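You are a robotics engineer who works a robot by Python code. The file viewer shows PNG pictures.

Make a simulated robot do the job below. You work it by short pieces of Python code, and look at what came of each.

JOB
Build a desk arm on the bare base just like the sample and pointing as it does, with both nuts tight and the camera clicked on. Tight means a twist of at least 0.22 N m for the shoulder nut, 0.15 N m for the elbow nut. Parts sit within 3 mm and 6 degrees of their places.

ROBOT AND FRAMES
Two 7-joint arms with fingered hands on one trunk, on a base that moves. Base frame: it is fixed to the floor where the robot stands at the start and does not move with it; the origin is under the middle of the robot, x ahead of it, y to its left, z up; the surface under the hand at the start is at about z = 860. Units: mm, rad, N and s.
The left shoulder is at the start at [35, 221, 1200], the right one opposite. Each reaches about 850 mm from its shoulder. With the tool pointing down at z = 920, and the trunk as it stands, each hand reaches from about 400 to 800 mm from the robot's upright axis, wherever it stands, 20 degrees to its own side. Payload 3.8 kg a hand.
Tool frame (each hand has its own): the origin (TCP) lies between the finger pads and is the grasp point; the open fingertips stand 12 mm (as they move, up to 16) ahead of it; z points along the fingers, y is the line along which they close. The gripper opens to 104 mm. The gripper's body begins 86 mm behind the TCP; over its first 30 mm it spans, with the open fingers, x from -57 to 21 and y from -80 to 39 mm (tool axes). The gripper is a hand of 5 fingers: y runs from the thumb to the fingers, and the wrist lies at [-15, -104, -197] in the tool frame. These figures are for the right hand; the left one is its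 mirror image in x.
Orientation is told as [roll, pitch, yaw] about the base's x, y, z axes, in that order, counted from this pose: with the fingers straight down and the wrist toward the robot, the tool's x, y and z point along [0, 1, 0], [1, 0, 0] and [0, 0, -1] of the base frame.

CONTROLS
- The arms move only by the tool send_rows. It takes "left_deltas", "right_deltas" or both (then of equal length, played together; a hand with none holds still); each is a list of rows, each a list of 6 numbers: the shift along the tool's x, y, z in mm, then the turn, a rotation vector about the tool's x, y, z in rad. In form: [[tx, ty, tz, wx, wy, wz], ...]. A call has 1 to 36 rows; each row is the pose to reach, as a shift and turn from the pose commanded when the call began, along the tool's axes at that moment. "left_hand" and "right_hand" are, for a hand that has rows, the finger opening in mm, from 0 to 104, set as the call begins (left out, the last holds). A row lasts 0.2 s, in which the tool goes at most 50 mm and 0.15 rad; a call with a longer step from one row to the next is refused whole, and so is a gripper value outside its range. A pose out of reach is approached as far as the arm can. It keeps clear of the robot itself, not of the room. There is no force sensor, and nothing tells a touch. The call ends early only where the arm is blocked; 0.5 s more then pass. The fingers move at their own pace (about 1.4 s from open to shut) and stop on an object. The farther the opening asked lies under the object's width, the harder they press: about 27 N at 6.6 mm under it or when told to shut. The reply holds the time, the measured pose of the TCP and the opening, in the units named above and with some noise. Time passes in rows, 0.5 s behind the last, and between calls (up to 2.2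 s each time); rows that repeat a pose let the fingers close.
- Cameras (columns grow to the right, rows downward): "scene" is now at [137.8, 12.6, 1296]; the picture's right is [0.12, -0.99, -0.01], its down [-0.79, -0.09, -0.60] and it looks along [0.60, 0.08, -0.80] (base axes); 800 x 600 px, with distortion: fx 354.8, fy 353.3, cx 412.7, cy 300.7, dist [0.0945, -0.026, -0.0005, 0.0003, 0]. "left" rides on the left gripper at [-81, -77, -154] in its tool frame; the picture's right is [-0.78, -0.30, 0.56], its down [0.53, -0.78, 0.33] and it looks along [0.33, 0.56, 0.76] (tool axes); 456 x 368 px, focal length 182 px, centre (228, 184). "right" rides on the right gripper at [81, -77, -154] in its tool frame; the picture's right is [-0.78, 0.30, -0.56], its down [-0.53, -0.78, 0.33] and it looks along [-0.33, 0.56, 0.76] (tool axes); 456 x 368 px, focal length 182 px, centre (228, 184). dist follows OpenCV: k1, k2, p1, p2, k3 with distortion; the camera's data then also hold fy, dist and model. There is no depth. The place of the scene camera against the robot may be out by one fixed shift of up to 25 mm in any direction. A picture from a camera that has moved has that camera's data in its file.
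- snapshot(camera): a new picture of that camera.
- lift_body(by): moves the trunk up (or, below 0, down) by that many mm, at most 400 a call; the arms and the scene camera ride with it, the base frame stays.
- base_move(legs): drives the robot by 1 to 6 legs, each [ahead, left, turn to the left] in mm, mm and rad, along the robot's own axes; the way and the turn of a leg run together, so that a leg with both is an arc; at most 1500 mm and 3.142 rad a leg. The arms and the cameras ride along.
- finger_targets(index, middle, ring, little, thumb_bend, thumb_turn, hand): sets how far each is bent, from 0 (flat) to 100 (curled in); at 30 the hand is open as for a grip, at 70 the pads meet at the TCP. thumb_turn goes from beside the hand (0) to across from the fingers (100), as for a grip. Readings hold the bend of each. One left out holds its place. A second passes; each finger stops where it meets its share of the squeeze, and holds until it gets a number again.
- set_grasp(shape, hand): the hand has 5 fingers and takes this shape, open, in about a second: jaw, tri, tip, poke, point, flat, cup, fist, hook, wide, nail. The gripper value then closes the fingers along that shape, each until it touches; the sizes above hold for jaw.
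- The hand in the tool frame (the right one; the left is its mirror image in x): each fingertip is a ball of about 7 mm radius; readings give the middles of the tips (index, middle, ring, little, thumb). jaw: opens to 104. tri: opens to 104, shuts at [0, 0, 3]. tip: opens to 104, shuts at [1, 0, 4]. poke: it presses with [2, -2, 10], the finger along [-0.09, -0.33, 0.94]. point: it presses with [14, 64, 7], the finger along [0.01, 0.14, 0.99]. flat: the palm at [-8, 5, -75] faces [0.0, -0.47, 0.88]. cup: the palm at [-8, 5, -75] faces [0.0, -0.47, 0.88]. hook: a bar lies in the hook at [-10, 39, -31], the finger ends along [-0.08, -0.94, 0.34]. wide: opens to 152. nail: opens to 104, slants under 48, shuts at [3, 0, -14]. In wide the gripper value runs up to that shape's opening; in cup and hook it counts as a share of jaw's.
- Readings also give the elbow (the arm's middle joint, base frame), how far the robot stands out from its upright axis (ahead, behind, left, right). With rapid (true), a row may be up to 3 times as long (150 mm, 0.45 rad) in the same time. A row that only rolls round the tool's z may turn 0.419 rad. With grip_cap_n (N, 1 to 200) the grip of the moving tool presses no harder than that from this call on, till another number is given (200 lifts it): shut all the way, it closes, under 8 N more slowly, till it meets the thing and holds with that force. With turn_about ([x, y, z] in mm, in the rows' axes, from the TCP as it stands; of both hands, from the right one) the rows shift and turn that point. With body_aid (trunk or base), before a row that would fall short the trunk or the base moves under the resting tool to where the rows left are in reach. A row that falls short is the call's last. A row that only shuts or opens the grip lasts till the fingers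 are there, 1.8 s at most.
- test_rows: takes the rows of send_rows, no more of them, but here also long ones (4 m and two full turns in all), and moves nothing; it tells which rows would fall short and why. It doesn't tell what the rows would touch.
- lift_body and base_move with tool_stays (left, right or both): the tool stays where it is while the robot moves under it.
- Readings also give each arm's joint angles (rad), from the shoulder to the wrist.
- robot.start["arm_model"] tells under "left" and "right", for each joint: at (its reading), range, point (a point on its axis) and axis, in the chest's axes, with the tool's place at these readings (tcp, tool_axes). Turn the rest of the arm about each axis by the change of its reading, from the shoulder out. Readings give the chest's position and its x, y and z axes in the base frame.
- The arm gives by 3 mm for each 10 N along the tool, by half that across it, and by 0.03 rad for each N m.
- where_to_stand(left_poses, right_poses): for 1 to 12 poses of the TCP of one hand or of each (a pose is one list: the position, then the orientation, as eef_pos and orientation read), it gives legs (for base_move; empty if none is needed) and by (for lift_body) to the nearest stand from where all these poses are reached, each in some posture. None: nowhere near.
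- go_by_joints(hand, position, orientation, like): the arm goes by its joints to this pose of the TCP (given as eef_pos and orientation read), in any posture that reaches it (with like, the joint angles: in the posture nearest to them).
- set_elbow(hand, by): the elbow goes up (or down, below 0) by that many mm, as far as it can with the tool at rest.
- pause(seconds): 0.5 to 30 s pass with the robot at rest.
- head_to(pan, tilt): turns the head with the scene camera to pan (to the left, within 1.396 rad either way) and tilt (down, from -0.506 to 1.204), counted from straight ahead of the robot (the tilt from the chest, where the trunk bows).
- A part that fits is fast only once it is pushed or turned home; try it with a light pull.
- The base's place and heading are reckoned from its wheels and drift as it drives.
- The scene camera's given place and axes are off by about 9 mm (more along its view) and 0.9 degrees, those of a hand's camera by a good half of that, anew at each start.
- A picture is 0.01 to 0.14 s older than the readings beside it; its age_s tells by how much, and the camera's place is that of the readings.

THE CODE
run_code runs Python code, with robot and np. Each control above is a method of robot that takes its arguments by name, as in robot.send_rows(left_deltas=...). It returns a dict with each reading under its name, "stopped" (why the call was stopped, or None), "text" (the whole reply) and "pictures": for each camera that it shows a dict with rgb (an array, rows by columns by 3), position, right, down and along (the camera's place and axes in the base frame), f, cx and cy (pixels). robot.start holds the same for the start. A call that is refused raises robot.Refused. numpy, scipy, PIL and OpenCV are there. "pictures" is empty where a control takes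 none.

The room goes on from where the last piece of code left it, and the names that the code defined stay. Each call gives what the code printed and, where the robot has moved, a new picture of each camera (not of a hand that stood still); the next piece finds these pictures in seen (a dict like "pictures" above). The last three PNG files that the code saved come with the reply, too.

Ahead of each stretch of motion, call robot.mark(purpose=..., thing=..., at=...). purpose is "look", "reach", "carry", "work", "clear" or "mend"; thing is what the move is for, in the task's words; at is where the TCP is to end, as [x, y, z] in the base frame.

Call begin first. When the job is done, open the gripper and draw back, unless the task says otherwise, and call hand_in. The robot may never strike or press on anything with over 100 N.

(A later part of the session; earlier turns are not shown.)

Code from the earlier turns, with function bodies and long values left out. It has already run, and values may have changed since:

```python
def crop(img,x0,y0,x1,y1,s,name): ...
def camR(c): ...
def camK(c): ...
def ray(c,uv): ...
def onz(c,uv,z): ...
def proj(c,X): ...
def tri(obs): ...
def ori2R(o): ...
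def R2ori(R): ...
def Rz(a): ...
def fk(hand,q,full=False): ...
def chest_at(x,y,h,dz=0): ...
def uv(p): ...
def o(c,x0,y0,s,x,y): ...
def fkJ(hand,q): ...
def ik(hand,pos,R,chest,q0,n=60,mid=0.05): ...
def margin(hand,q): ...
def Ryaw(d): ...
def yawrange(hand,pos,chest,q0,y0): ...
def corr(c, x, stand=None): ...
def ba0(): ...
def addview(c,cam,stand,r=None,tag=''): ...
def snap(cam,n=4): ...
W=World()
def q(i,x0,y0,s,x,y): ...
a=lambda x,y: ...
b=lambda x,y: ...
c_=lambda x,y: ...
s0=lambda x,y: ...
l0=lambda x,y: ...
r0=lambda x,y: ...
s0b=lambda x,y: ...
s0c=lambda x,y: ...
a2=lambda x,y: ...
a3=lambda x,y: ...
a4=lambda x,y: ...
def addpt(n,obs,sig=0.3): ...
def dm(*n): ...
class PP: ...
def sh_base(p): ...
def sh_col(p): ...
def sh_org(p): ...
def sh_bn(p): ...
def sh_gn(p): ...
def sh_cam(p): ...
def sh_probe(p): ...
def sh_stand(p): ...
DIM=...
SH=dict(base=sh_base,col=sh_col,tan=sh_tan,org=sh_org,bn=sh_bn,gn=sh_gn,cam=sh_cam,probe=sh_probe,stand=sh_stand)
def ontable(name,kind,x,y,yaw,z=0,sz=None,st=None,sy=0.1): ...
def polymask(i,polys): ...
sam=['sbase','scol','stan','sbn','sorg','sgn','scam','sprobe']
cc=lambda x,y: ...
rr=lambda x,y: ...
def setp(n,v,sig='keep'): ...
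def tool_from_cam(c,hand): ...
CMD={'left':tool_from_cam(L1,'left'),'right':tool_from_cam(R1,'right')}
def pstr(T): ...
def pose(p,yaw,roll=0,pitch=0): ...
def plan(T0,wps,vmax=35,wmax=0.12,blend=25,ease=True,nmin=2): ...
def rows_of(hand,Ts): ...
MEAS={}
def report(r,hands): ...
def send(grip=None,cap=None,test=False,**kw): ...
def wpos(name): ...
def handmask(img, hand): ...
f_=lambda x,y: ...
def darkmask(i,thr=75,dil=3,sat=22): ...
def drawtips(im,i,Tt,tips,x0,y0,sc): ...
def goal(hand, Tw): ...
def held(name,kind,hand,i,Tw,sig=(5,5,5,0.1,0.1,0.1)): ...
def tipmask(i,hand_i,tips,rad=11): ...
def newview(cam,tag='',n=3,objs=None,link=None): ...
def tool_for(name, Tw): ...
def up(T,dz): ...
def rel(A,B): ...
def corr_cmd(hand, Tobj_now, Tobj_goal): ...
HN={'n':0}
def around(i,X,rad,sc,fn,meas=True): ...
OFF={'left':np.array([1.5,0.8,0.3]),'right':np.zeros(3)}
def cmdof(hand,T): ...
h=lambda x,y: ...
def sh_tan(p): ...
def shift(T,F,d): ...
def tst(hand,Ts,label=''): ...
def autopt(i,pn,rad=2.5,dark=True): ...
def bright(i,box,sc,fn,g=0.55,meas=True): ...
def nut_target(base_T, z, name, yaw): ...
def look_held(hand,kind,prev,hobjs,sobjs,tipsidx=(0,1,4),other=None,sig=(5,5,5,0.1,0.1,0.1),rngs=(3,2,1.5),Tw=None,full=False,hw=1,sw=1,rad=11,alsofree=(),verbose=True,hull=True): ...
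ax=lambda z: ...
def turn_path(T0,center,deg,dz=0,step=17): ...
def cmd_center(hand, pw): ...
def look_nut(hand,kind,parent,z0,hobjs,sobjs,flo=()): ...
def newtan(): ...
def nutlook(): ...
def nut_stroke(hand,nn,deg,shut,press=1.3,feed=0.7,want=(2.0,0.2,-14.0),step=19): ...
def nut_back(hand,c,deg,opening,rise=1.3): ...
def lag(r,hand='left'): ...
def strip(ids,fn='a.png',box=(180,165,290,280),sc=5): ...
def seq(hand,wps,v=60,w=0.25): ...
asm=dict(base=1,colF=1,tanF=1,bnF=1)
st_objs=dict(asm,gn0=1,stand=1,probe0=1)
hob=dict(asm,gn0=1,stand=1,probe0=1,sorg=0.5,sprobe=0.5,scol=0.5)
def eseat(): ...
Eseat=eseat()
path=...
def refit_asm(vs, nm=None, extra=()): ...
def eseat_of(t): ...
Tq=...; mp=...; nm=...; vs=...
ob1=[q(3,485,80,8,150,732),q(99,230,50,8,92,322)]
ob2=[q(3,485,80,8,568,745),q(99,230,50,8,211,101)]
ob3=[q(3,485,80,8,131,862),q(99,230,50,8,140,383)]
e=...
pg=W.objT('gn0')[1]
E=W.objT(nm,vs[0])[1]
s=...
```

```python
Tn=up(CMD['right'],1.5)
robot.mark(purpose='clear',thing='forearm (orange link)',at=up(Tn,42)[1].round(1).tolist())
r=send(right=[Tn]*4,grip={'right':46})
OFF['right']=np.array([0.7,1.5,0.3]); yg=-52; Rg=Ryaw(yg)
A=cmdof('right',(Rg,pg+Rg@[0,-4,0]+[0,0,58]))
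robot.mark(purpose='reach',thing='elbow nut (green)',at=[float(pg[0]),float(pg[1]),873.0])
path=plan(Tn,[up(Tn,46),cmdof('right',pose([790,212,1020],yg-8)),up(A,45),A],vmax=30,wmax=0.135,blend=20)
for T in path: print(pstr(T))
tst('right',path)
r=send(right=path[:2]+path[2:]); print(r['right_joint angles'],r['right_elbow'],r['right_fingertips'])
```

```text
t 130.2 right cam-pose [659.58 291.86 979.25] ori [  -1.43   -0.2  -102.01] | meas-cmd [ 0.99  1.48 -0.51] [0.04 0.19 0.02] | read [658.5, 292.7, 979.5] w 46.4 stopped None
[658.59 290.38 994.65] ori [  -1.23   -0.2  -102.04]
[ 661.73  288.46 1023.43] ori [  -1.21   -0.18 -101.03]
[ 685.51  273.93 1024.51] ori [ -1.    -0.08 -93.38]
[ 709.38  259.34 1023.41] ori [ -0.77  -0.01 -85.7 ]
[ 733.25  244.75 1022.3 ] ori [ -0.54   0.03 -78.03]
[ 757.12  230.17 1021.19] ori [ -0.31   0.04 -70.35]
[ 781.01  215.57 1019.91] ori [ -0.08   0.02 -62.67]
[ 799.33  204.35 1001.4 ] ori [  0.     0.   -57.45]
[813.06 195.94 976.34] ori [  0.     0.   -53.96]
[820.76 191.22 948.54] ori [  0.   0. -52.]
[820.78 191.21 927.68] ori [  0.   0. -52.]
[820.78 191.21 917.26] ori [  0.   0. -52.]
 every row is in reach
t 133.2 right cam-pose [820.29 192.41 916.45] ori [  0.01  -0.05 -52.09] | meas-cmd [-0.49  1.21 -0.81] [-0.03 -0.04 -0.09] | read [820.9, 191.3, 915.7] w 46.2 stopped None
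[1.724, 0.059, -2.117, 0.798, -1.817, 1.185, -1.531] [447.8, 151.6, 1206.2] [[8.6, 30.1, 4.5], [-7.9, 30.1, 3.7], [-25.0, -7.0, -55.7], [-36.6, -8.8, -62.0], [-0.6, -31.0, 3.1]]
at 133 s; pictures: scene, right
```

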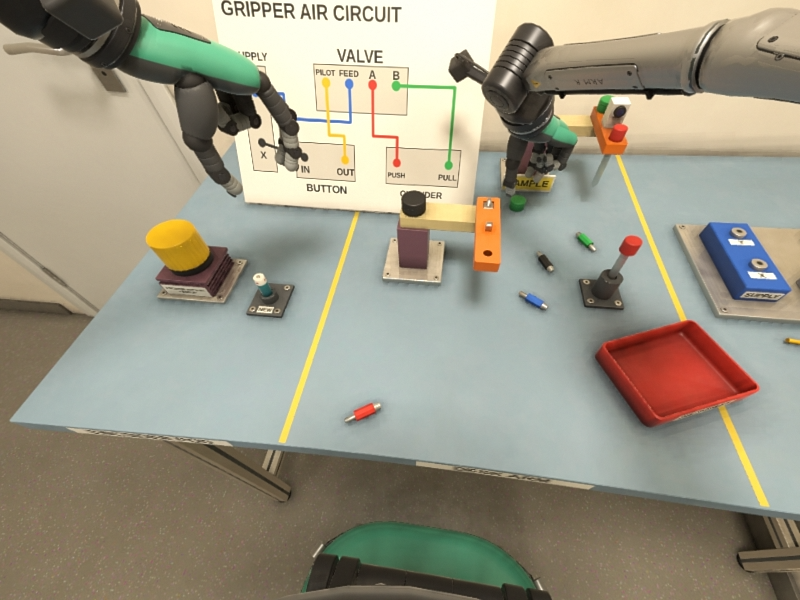

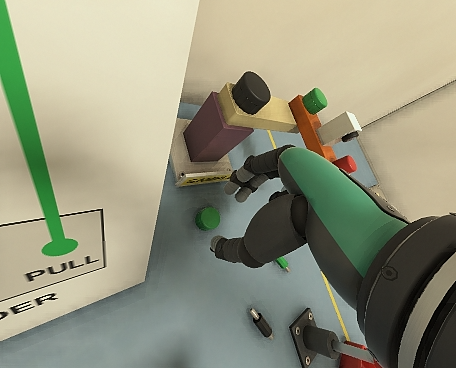

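```python
W.addobj('colG',SH['col'],DIM['col'],W.v6('colF'),[0.4,0.4,0.5,0.02,0.02,0.02],'base')
W.addobj('tanG',SH['tan'],DIM['tan'],W.v6('tanF'),[0.1,0.1,0.2,0.003,0.003,0.003],'colG')
W.addobj('bnG',SH['bn'],DIM['bn'],W.v6('bnF'),[None]*6,'colG')
W.addobj('orgG',SH['org'],DIM['org'],[W.p['d_aL'],0,18.6,0.02,0,-np.pi/2],[0.3,0.3,1,0.04,0.02,0.04],'tanG')
asm=dict(base=1,colG=1,tanG=1,bnG=1,orgG=1)
iR=newview('right','over gn',objs=dict(gn0=1,stand=1,**{k:0.7 for k in sam if k not in('sbase','sprobe','sorg')},sorg=0.5)); W.views[iR]['mask']|=tipmask(iR,iR,[r['right_fingertips'][k] for k in(0,1,4)],9)
iS=newview('scene','over gn',objs=dict(asm,gn0=1,stand=1,probe0=1)); iL=newview('left','over gn',objs=dict(asm))
W.fit([iR,iS,iL],rngs=(3,2,1.5),verbose=False)
W.show('mright','gn0','colG','tanG','orgG','v%d.'%iR,'d_gn','d_k','d_op')
MEAS['right']=W.toolT(iR); print(rel(mul(MEAS['right'],(W.RDT,np.zeros(3))),W.objT('gn0')))
W.draw(iR,(160,60,380,270),6,'a.png');W.draw(iS,(390,180,530,290),9,'b.png')
pg=W.objT('gn0')[1]
G=goal('right',(Rg,pg+Rg@[0,-3.2,0]+[0,0,13.2]))
r=send(right=plan(CMD['right'],[G],vmax=14),grip={'right':36}); print(r['right_fingertips'])
```

```text
mright .x=-3.77(0.37) .y=4.31(0.29) .z=0.00(0.44) .a=0.33(0.05) .b=0.38(0.05) .c=-0.63(0.05)
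gn0 .x=824.07(0.23) .y=189.53(0.20) .z=0.00(0.00) .a=0.00(0.00) .b=0.00(0.00) .c=0.00(0.00)
colG .x=0.00(0.27) .y=0.13(0.19) .z=10.57(0.29) .a=0.30(0.12) .b=0.08(0.16) .c=-0.09(0.22)
tanG .x=0.15(0.09) .y=0.12(0.09) .z=80.16(0.15) .a=0.43(0.15) .b=-0.44(0.16) .c=-90.71(0.16)
orgG .x=99.92(0.20) .y=0.16(0.25) .z=19.40(0.33) .a=1.21(0.26) .b=-0.61(0.43) .c=-89.93(0.21)
v100. x=0.55(0.34) y=-0.25(0.34) z=-0.69(0.28) a=0.04(0.06) b=0.04(0.07) c=0.00(0.04)
d_gn R=13.13(0.03) H=16.33(0.08)
d_k W=23.52(0.25) D=21.69(0.20) H=34.73(0.28)
d_op X=47.02(0.33) W=7.88(0.35) H=9.04(0.39)
d [  4.39   1.32 -58.02] rot [ 0.05  0.09 52.08]
t 134.6 right cam-pose [822.4  193.33 871.82] ori [  0.06  -0.15 -51.96] | meas-cmd [-0.2   2.34 -0.62] [-0.16 -0.2  -0.04] | read [821.9, 192.1, 872.2] w 35.1 stopped None
[[7.4, 25.3, 4.3], [-8.1, 24.8, 4.6], [-24.4, -7.5, -55.1], [-35.7, -8.5, -62.6], [0.0, -25.2, 2.6]]
at 135 s; pictures: scene, right, a.png, b.png
```

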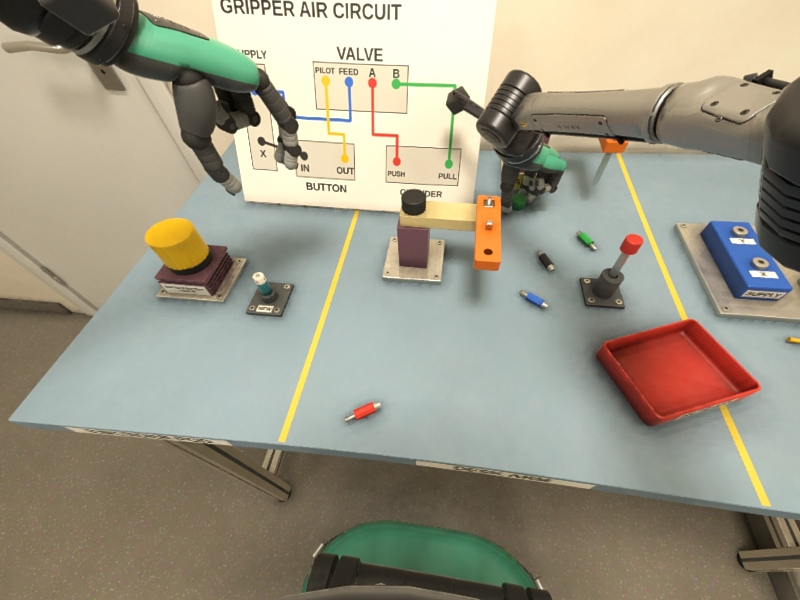

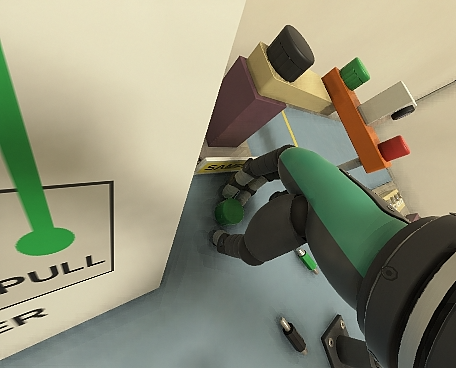

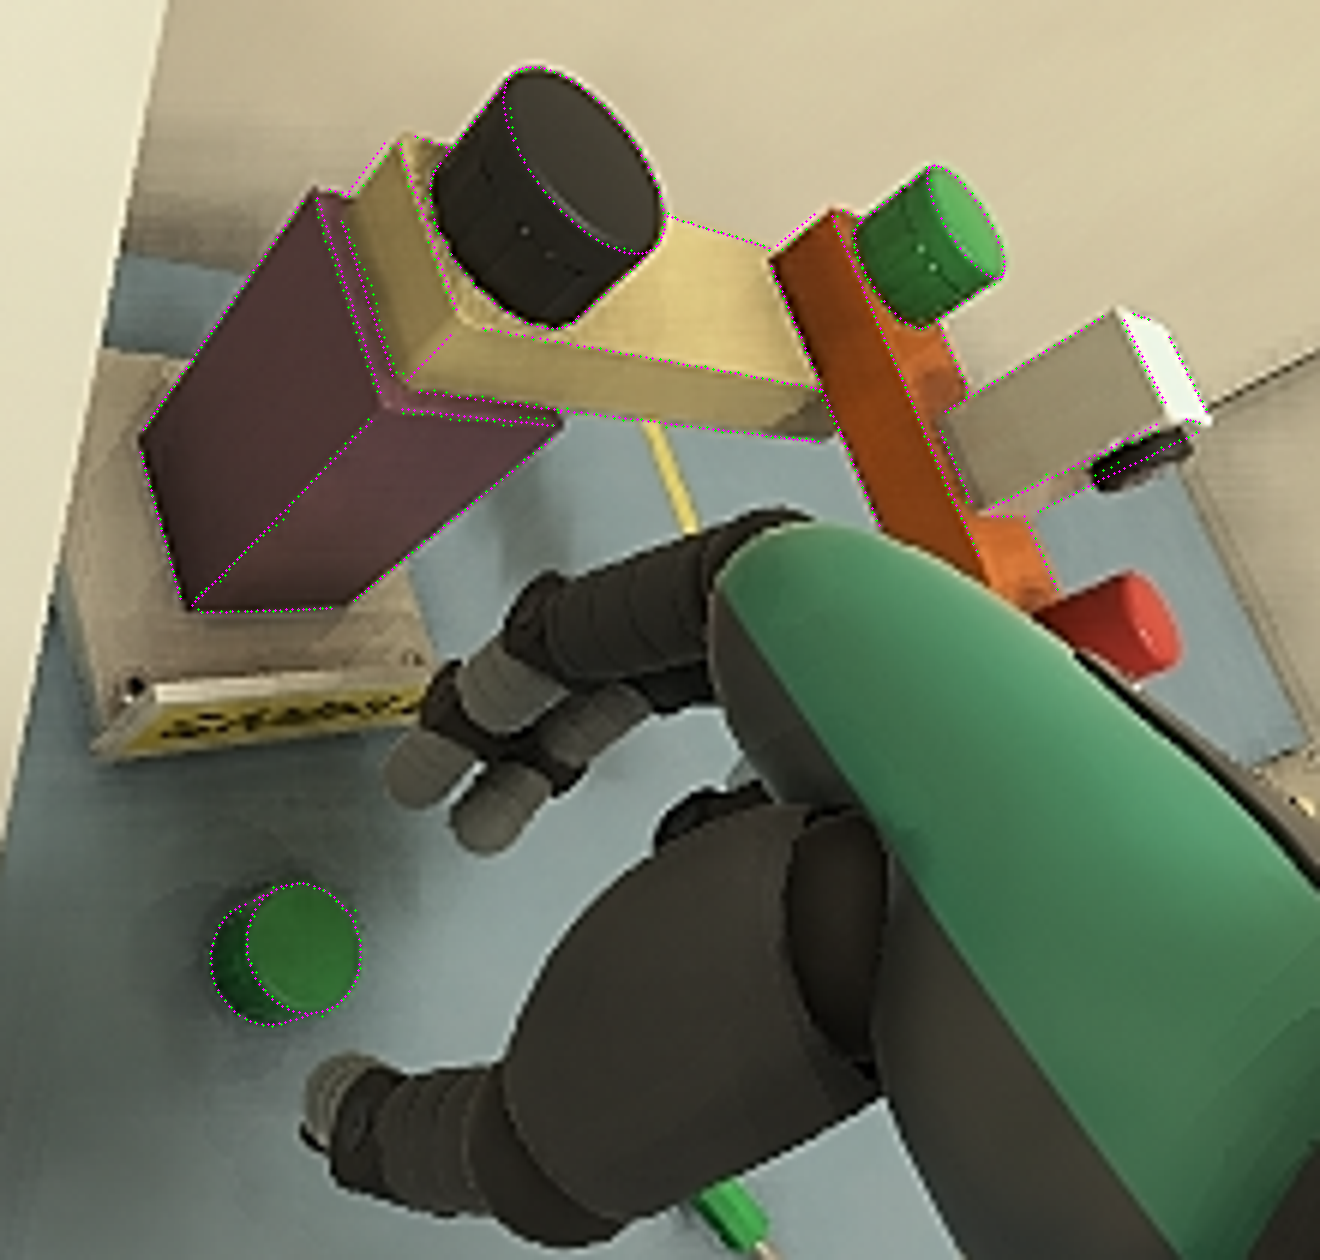

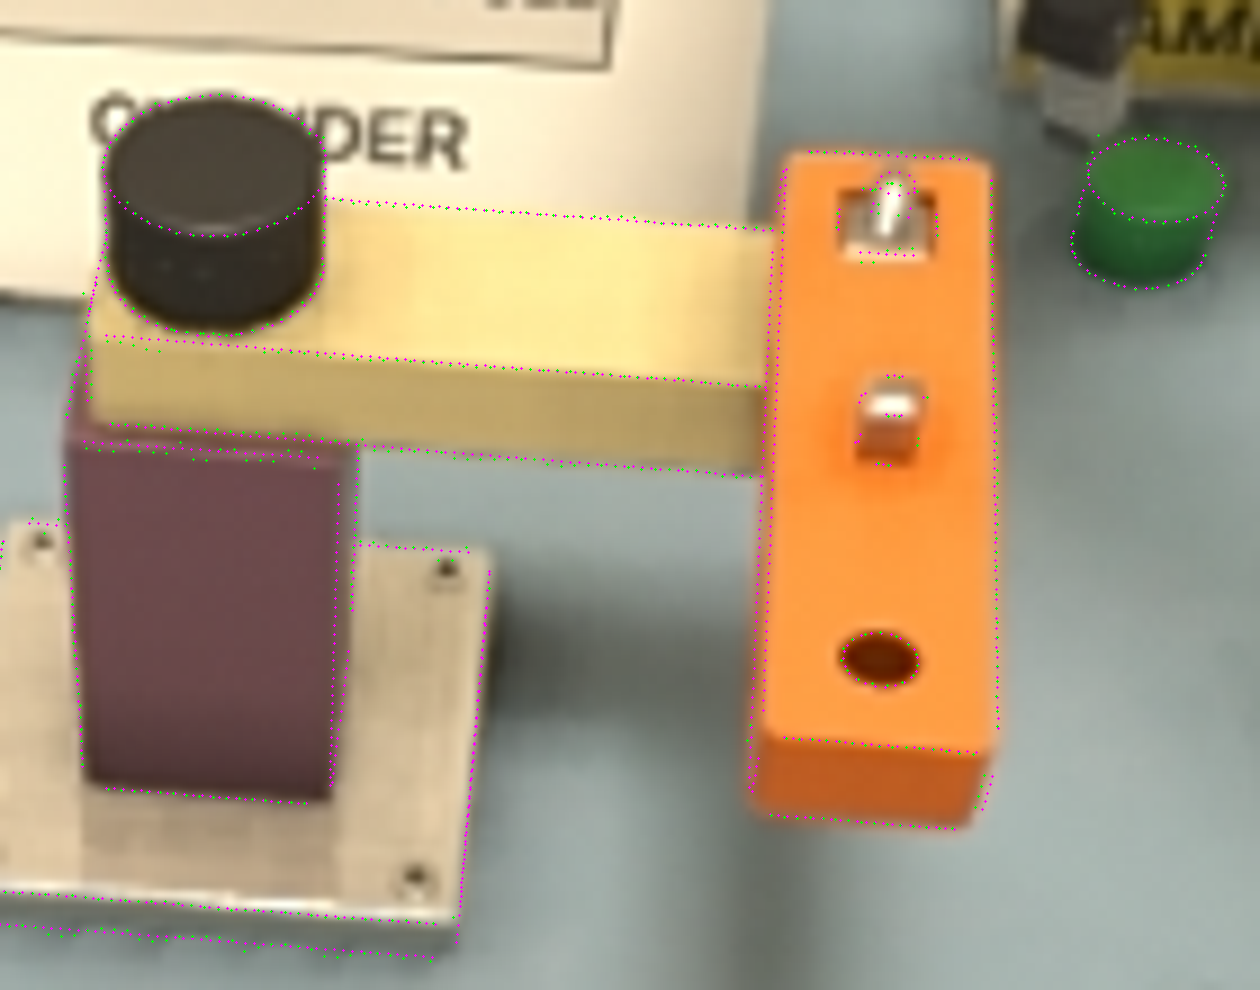

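```python
iR=newview('right','at gn',objs=dict(gn0=1,stand=1,**{k:0.7 for k in ('scol','sbn','stan','sgn','scam')})); W.views[iR]['mask']=tipmask(iR,iR,[r['right_fingertips'][k] for k in(0,1,4)],8)
W.fit([iR],rngs=(3,2,1.5),solveviews=[iR],free=lambda n:n.startswith('v%d.'%iR)); MEAS['right']=W.toolT(iR)
Th=mul(MEAS['right'],(W.RDT,np.zeros(3))); print(rel(Th,W.objT('gn0')))
d=pg-(Th[0]@np.array([2.0,0,-13.0])+Th[1]); print(d)
T0=(CMD['right'][0],CMD['right'][1]+d)
r=send(right=[T0]*4,grip={'right':10}); print(r['right_fingertips'])
iR=newview('right','gn gripped',objs=dict(stand=1,**{k:0.7 for k in ('scol','sbn','stan','sgn','scam')})); W.views[iR]['mask']=tipmask(iR,iR,[r['right_fingertips'][k] for k in(0,1,4)],7)
W.fit([iR],rngs=(3,2,1.5),solveviews=[iR],free=lambda n:n.startswith('v%d.'%iR),verbose=False)
held('gnH0','gn','right',iR,W.objT('gn0'),(3,3,0.4,0.02,0.02,None)); W.views[iR]['objs']['gnH0']=1
W.fit([iR],rngs=(3,2,1.5),solveviews=[iR],free=lambda n:n.startswith('gnH0')); W.show('gnH0'); MEAS['right']=W.toolT(iR)
bright(iR,(185,165,285,265),10,'a.png')
```

```text
103:gn0 50/0.20 103:stand 97/0.29 103:scol 182/0.20 103:sbn 125/0.35 103:stan 189/0.46 103:sgn 76/0.39 103:scam 102/0.36
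d [  4.09  -0.28 -13.01] rot [ 0.12  0.19 52.  ]
[ 1.07 -1.82  0.  ]
t 135.8 right cam-pose [825.08 190.82 872.27] ori [  0.02  -0.14 -52.07] | meas-cmd [ 1.41  1.64 -0.18] [-0.18 -0.16 -0.15] | read [825.4, 190.8, 870.7] w 19.2 stopped None
[[9.2, 16.8, 4.7], [-9.4, 15.7, 3.2], [-25.2, -7.0, -61.4], [-36.3, -8.0, -66.3], [-0.4, -16.5, 2.1]]
104:gnH0 38/0.20
gnH0 .x=2.21(0.48) .y=-0.24(0.37) .z=-12.85(0.39) .a=-0.18(1.07) .b=-0.06(1.04) .c=52.15(0.00)
at 136 s; pictures: scene, right, a.png
```

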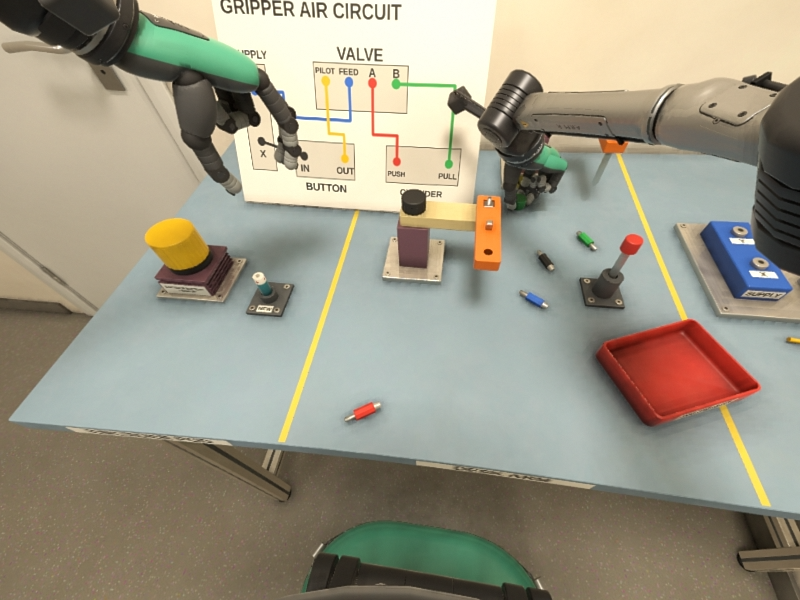

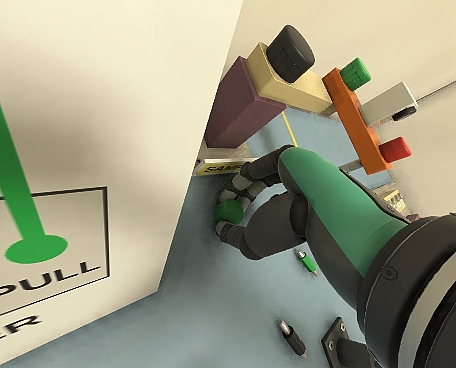

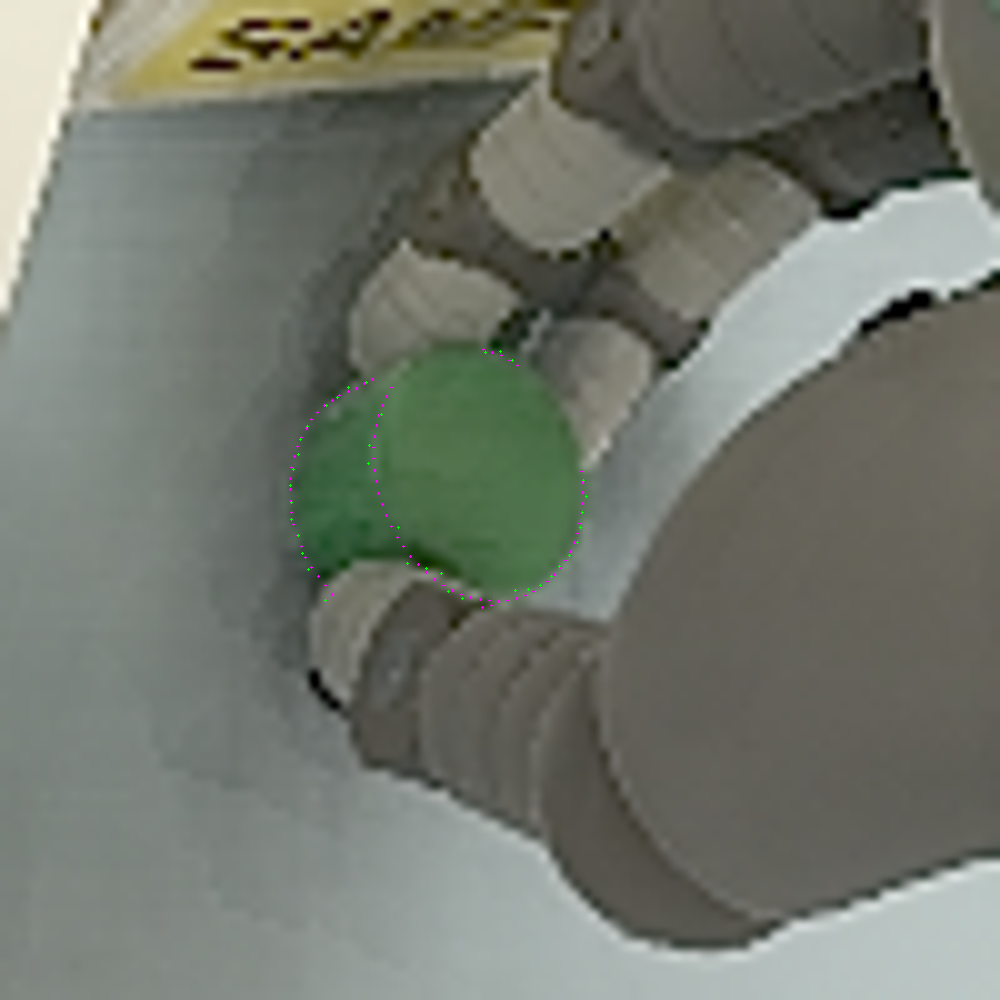

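```python
def elbow_axis(z,t='tanG'): T=W.objT(t); return T[0]@[W.p['d_aL'],0,z]+T[1]
zs2=W.p['d_aH']+W.p['d_s2H']
def nut_pose(p,name,yaw): R=Ryaw(yaw); return (R,p-R@W.RDT@W.relT(name)[1])
C0=CMD['right']; best=None
for y0 in(55,45,35,25):
    Tg=goal('right',nut_pose(elbow_axis(zs2+5),'gnH0',y0))
    path=plan(C0,[up(C0,50),pose([790,205,1000],-38),pose([700,272,1022],y0-12),up(Tg,7),Tg],vmax=32,wmax=0.135,blend=20)
    full=path+turn_path(up(Tg,-10),Tg[1],-(y0+105),0,step=22)
    rr_=tst('right',full,'%d n=%d/%d'%(y0,len(path),len(full)))
    if 'every row' in rr_['text']: best=(y0,path,Tg); break
y0,path,Tg=best
robot.mark(purpose='carry',thing='elbow nut (green)',at=up(Tg,-10)[1].round(1).tolist())
r=send(right=path); print(r['right_joint angles'],r['right_fingertips'])
```

```text
55 n=18/27 right hand would fall short: row 15, 16, 17, 18, 19 (row 15: joint 7 at its end (1 is at the shoulder); short by 6.0 mm and 0.07 rad; another posture of the arm reaches the last pose; with body_aid the robot looks for a place from which the rows are in reach)
45 n=17/25 right hand would fall short: row 16, 17 (row 16: joint 7 at its end (1 is at the shoulder); short by 8.0 mm and 0.07 rad; another posture of the arm reaches the last pose; with body_aid the robot looks for a place from which the rows are in reach)
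35 n=16/24 every row is in reach
t 139.5 right cam-pose [ 680.78  286.86 1005.52] ori [-0.06  0.05 35.22] | meas-cmd [ 1.21  2.34 -2.87] [ 0.04 -0.14 -0.01] | read [681.4, 286.7, 1006.4] w 17.8 stopped None
[1.932, 0.682, -1.895, 1.754, -1.574, 0.763, -2.834] [[7.9, 15.3, 4.2], [-7.7, 17.0, 3.6], [-25.4, -4.5, -65.6], [-37.1, -4.7, -70.8], [-0.5, -16.2, 2.0]]
at 139 s; pictures: scene, right
```

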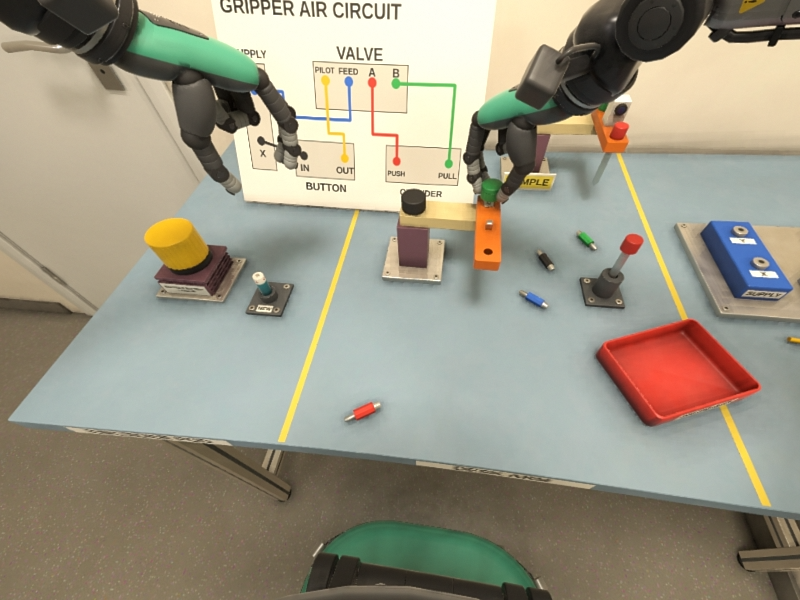

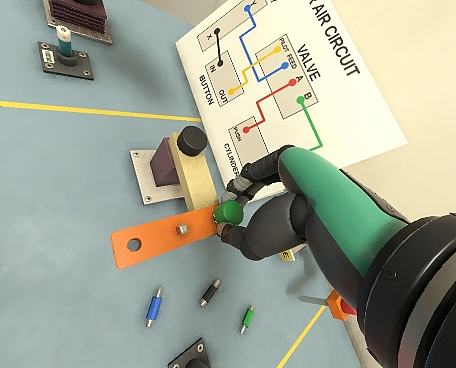

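```python
st_objs=dict(asm,stand=1,probe0=1); hob=dict(asm)
nm,vs=look_held('right','gn','gnH0',hob,st_objs,other=dict(asm),sig=(1.5,1.5,1,0.02,0.02,None),rad=7,hull=False,full=True)
W.show('colG','tanG','orgG')
def Ef(t='tanG'): return mul(W.objT(t),(np.eye(3),np.array([W.p['d_aL'],0,0])))
print(rel(Ef(),W.objT(nm,vs[0])),zs2)
bright(vs[0],(100,120,270,280),7,'a.png');bright(vs[1],(450,160,530,280),10,'b.png');bright(vs[2],(260,40,340,120),10,'c.png')
```

```text
105:base 19/0.16 105:colG 83/0.15 105:tanG 161/0.10 105:bnG 73/0.12 105:orgG 192/0.16 105:gnH_35 44/0.25 106:base 115/0.15 106:colG 84/0.14 106:tanG 146/0.24 106:bnG 62/0.13 106:orgG 112/0.09 106:stand 120/0.12 106:probe0 79/0.08 106:gnH_35 38/0.13 107:base 46/0.14 107:colG 81/0.13 107:tanG 128/0.13 107:bnG 49/0.11 107:orgG 194/0.11 107:gnH_35 38/0.15
gnH_35. x=1.39(0.37) y=-0.44(0.37) z=-11.97(0.52) a=0.05(0.64) b=0.66(0.81) c=52.15(0.00)
v105. x=0.38(0.35) y=0.34(0.35) z=-1.15(0.34) a=0.04(0.07) b=-0.01(0.07) c=0.04(0.07)
v106. x=0.01(0.30) y=-0.02(0.30) z=-0.01(0.23) a=0.00(0.03) b=-0.00(0.03) c=0.01(0.03)
v107. x=-0.18(0.43) y=-0.34(0.42) z=-0.38(0.39) a=0.08(0.06) b=0.04(0.07) c=-0.07(0.07)
colG .x=0.13(0.21) .y=0.16(0.14) .z=10.43(0.21) .a=0.23(0.08) .b=0.11(0.10) .c=-0.05(0.17)
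tanG .x=0.13(0.09) .y=0.11(0.09) .z=80.11(0.13) .a=0.44(0.13) .b=-0.51(0.14) .c=-90.68(0.15)
orgG .x=99.99(0.15) .y=0.17(0.20) .z=19.20(0.27) .a=1.19(0.19) .b=-0.52(0.33) .c=-89.98(0.14)
d [ 0.07 -0.18 45.99] rot [   1.63   -1.43 -171.66] 41.50234246841635
at 139 s; pictures: a.png, b.png, c.png
```

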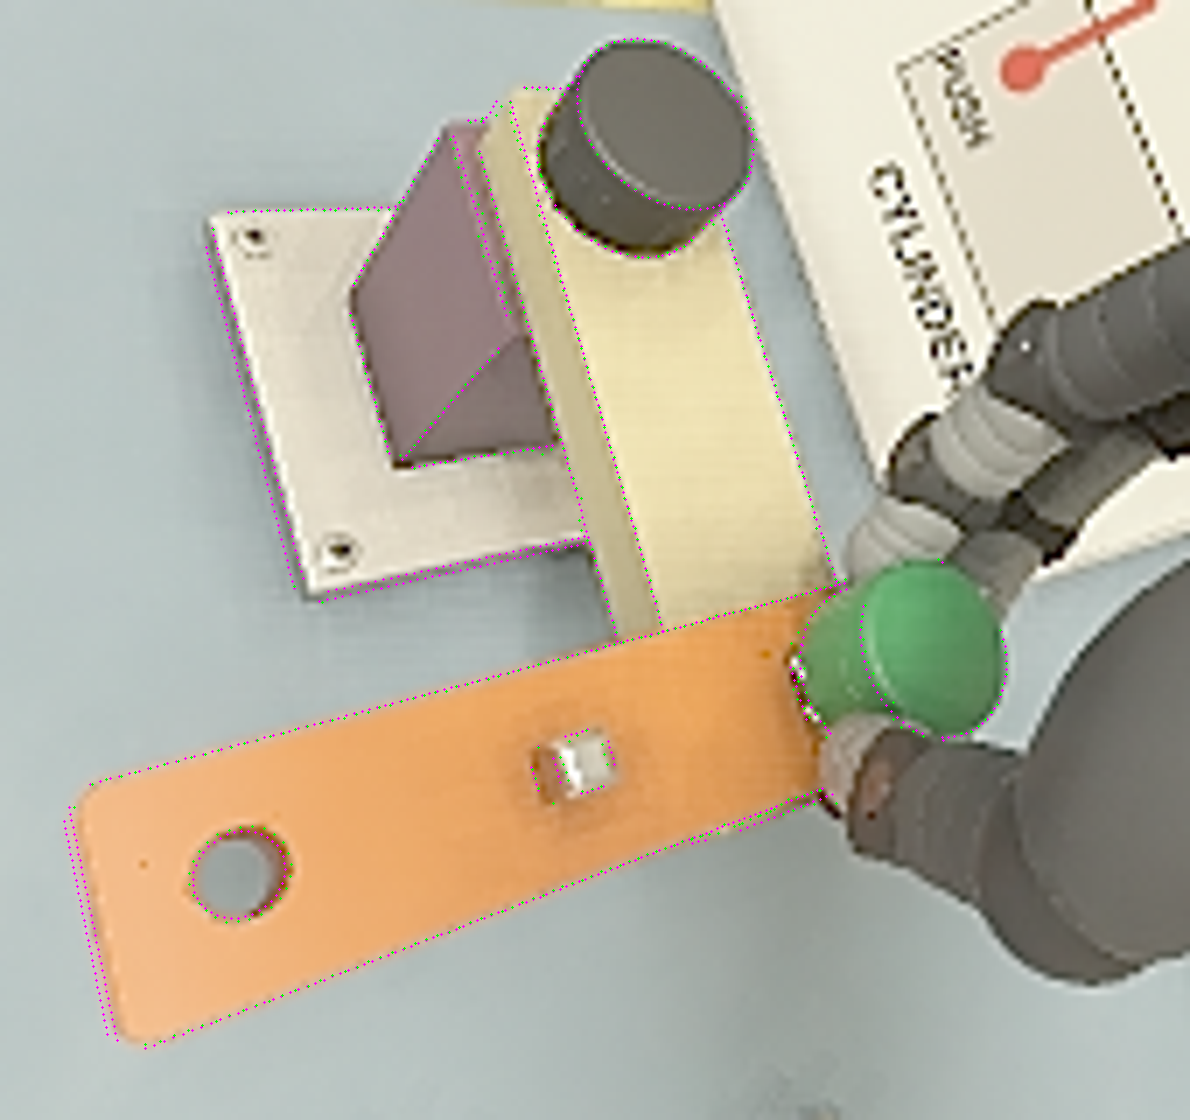

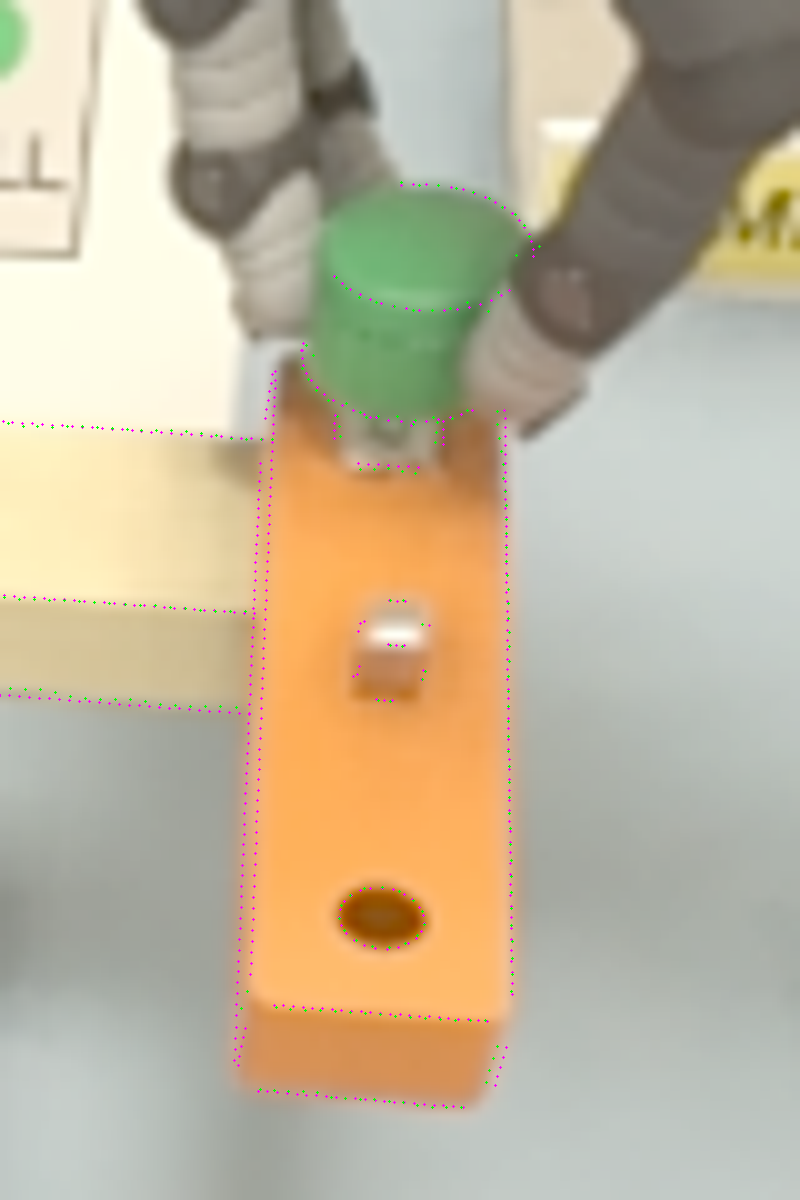

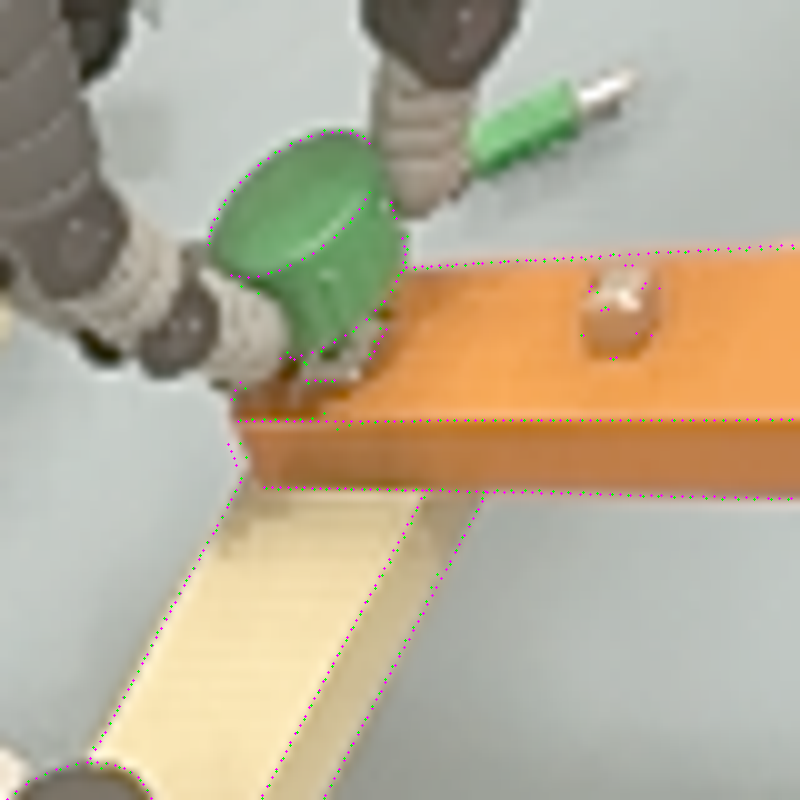

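```python
Ta=CMD['right']
r=send(right=[up(Ta,-d) for d in(2,4.5,6.5,8.2,9.5)])
nm,vs=look_held('right','gn',nm,hob,st_objs,other=dict(asm),sig=(1.5,1.5,1.5,0.03,0.03,None),rad=7,hull=False,verbose=False)
print(rel(Ef(),W.objT(nm,vs[0])),r['right_fingertips'])
bright(vs[1],(450,160,530,240),10,'b.png',meas=None);bright(vs[2],(260,40,340,120),10,'c.png',meas=None)
```

```text
t 141.1 right cam-pose [681.75 286.97 998.23] ori [-0.12 -0.2  35.08] | meas-cmd [ 2.19  2.45 -0.65] [ 0.14 -0.38 -0.15] | read [680.6, 285.7, 997.1] w 17.7 stopped None
gnH_36. x=1.48(0.32) y=-0.22(0.30) z=-12.65(0.38) a=-0.44(0.70) b=0.96(0.96) c=52.15(0.00)
v108. x=0.07(0.25) y=1.28(0.23) z=-1.03(0.22) a=0.14(0.06) b=-0.10(0.06) c=-0.06(0.06)
v109. x=0.38(0.28) y=-0.17(0.28) z=-0.06(0.21) a=-0.00(0.03) b=-0.03(0.03) c=0.01(0.02)
v110. x=-0.19(0.41) y=-0.63(0.39) z=-0.37(0.34) a=0.03(0.06) b=0.06(0.06) c=-0.13(0.06)
d [-0.01  0.24 37.39] rot [   2.22   -1.   -171.63] [[9.0, 16.6, 4.1], [-7.7, 17.0, 3.6], [-25.4, -4.5, -65.6], [-37.1, -4.7, -70.8], [0.1, -16.5, 1.7]]
at 141 s; pictures: scene, right, b.png, c.png
```

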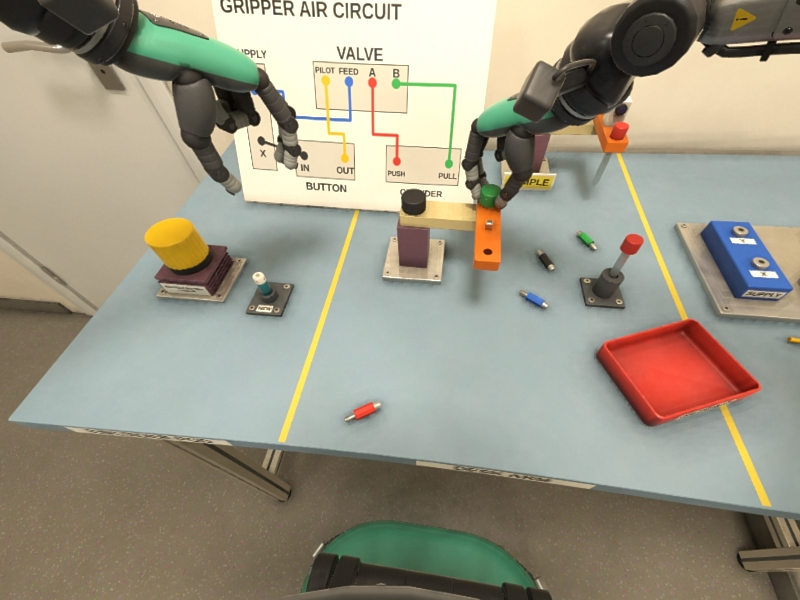

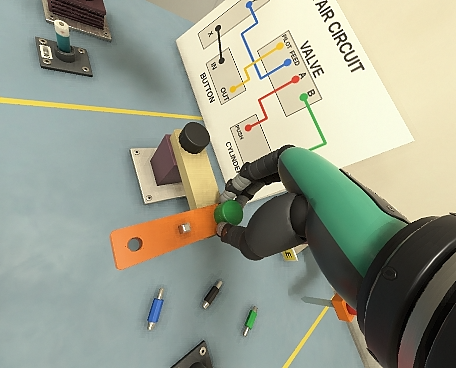

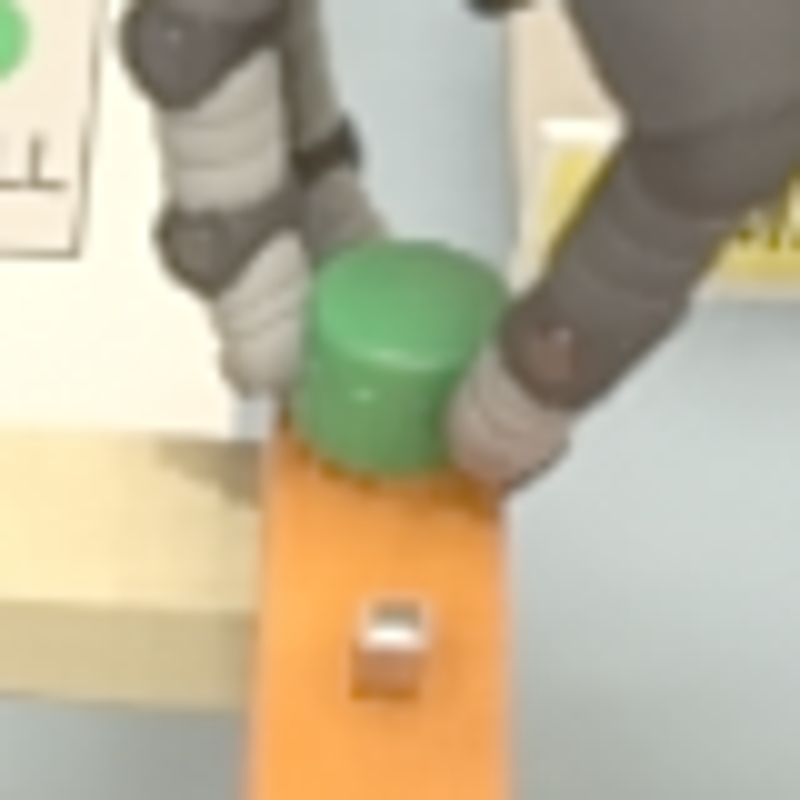

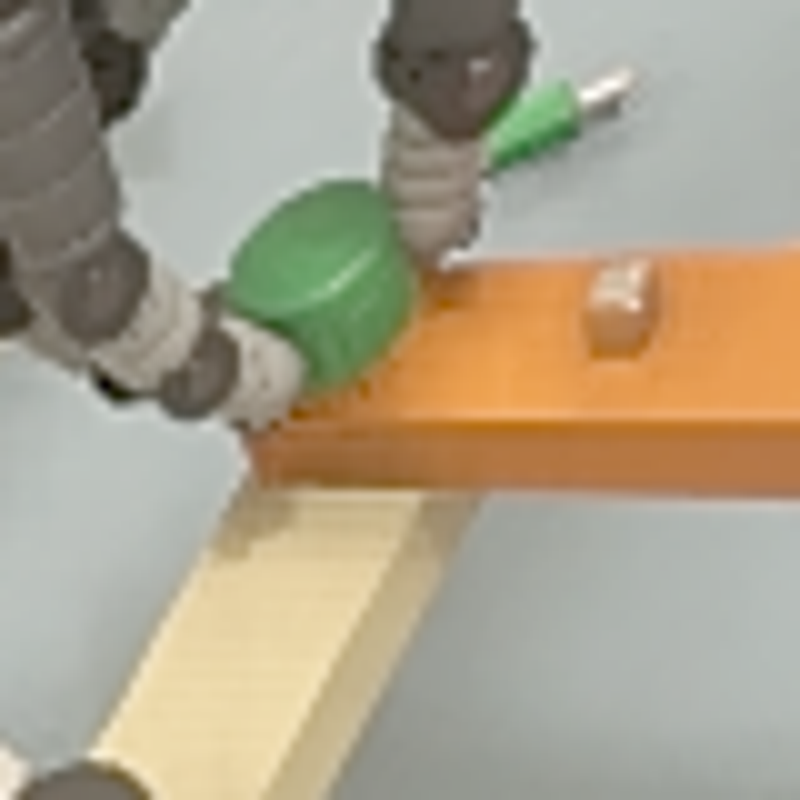

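```python
Tn_=W.objT(nm,vs[0]); c=cmd_center('right',Tn_[1])
T0=up(CMD['right'],-1.2)
path=[T0]+turn_path(T0,c,-138,-0.6,step=17)
robot.mark(purpose='work',thing='elbow nut (green)',at=path[-1][1].round(1).tolist())
r=send(right=path); print(r['right_fingertips'],r['right_joint angles'])
nm,vs=look_held('right','gn',nm,hob,st_objs,other=dict(asm),sig=(1.5,1.5,1.5,0.03,0.03,None),rad=7,hull=False,verbose=False)
mp=refit_asm(vs,nm) if False else None
print(rel(Ef(),W.objT(nm,vs[0])),r['right_fingertips'])
bright(vs[1],(450,160,530,240),10,'b.png',meas=False);bright(vs[0],(170,160,290,280),8,'c.png',meas=False)
```

```text
t 143.7 right cam-pose [681.92 289.58 997.1 ] ori [   0.1    -0.03 -103.04] | meas-cmd [0.4  2.92 0.01] [-0.24 -0.06 -0.27] | read [682.7, 287.3, 997.0] w 17.7 stopped None
[[9.0, 16.6, 4.1], [-7.4, 16.8, 2.1], [-25.4, -4.5, -65.6], [-37.1, -4.7, -70.8], [1.3, -15.8, 2.4]] [1.854, -0.009, -1.904, 1.072, -1.564, 1.939, -0.55]
gnH_37. x=1.49(0.31) y=0.60(0.23) z=-12.31(0.27) a=-0.25(1.04) b=0.08(1.18) c=52.15(0.00)
v111. x=0.10(0.23) y=-0.39(0.20) z=0.12(0.20) a=0.21(0.05) b=0.08(0.06) c=-0.16(0.05)
v112. x=-0.15(0.27) y=-0.15(0.28) z=-0.17(0.21) a=-0.02(0.03) b=-0.00(0.03) c=-0.01(0.02)
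v113. x=-0.27(0.41) y=-0.19(0.39) z=-0.55(0.34) a=0.04(0.06) b=0.05(0.06) c=-0.12(0.06)
d [ 0.15  0.22 36.68] rot [-0.92 -0.44 50.29] [[9.0, 16.6, 4.1], [-7.4, 16.8, 2.1], [-25.4, -4.5, -65.6], [-37.1, -4.7, -70.8], [1.3, -15.8, 2.4]]
at 144 s; pictures: scene, right, b.png, c.png
```

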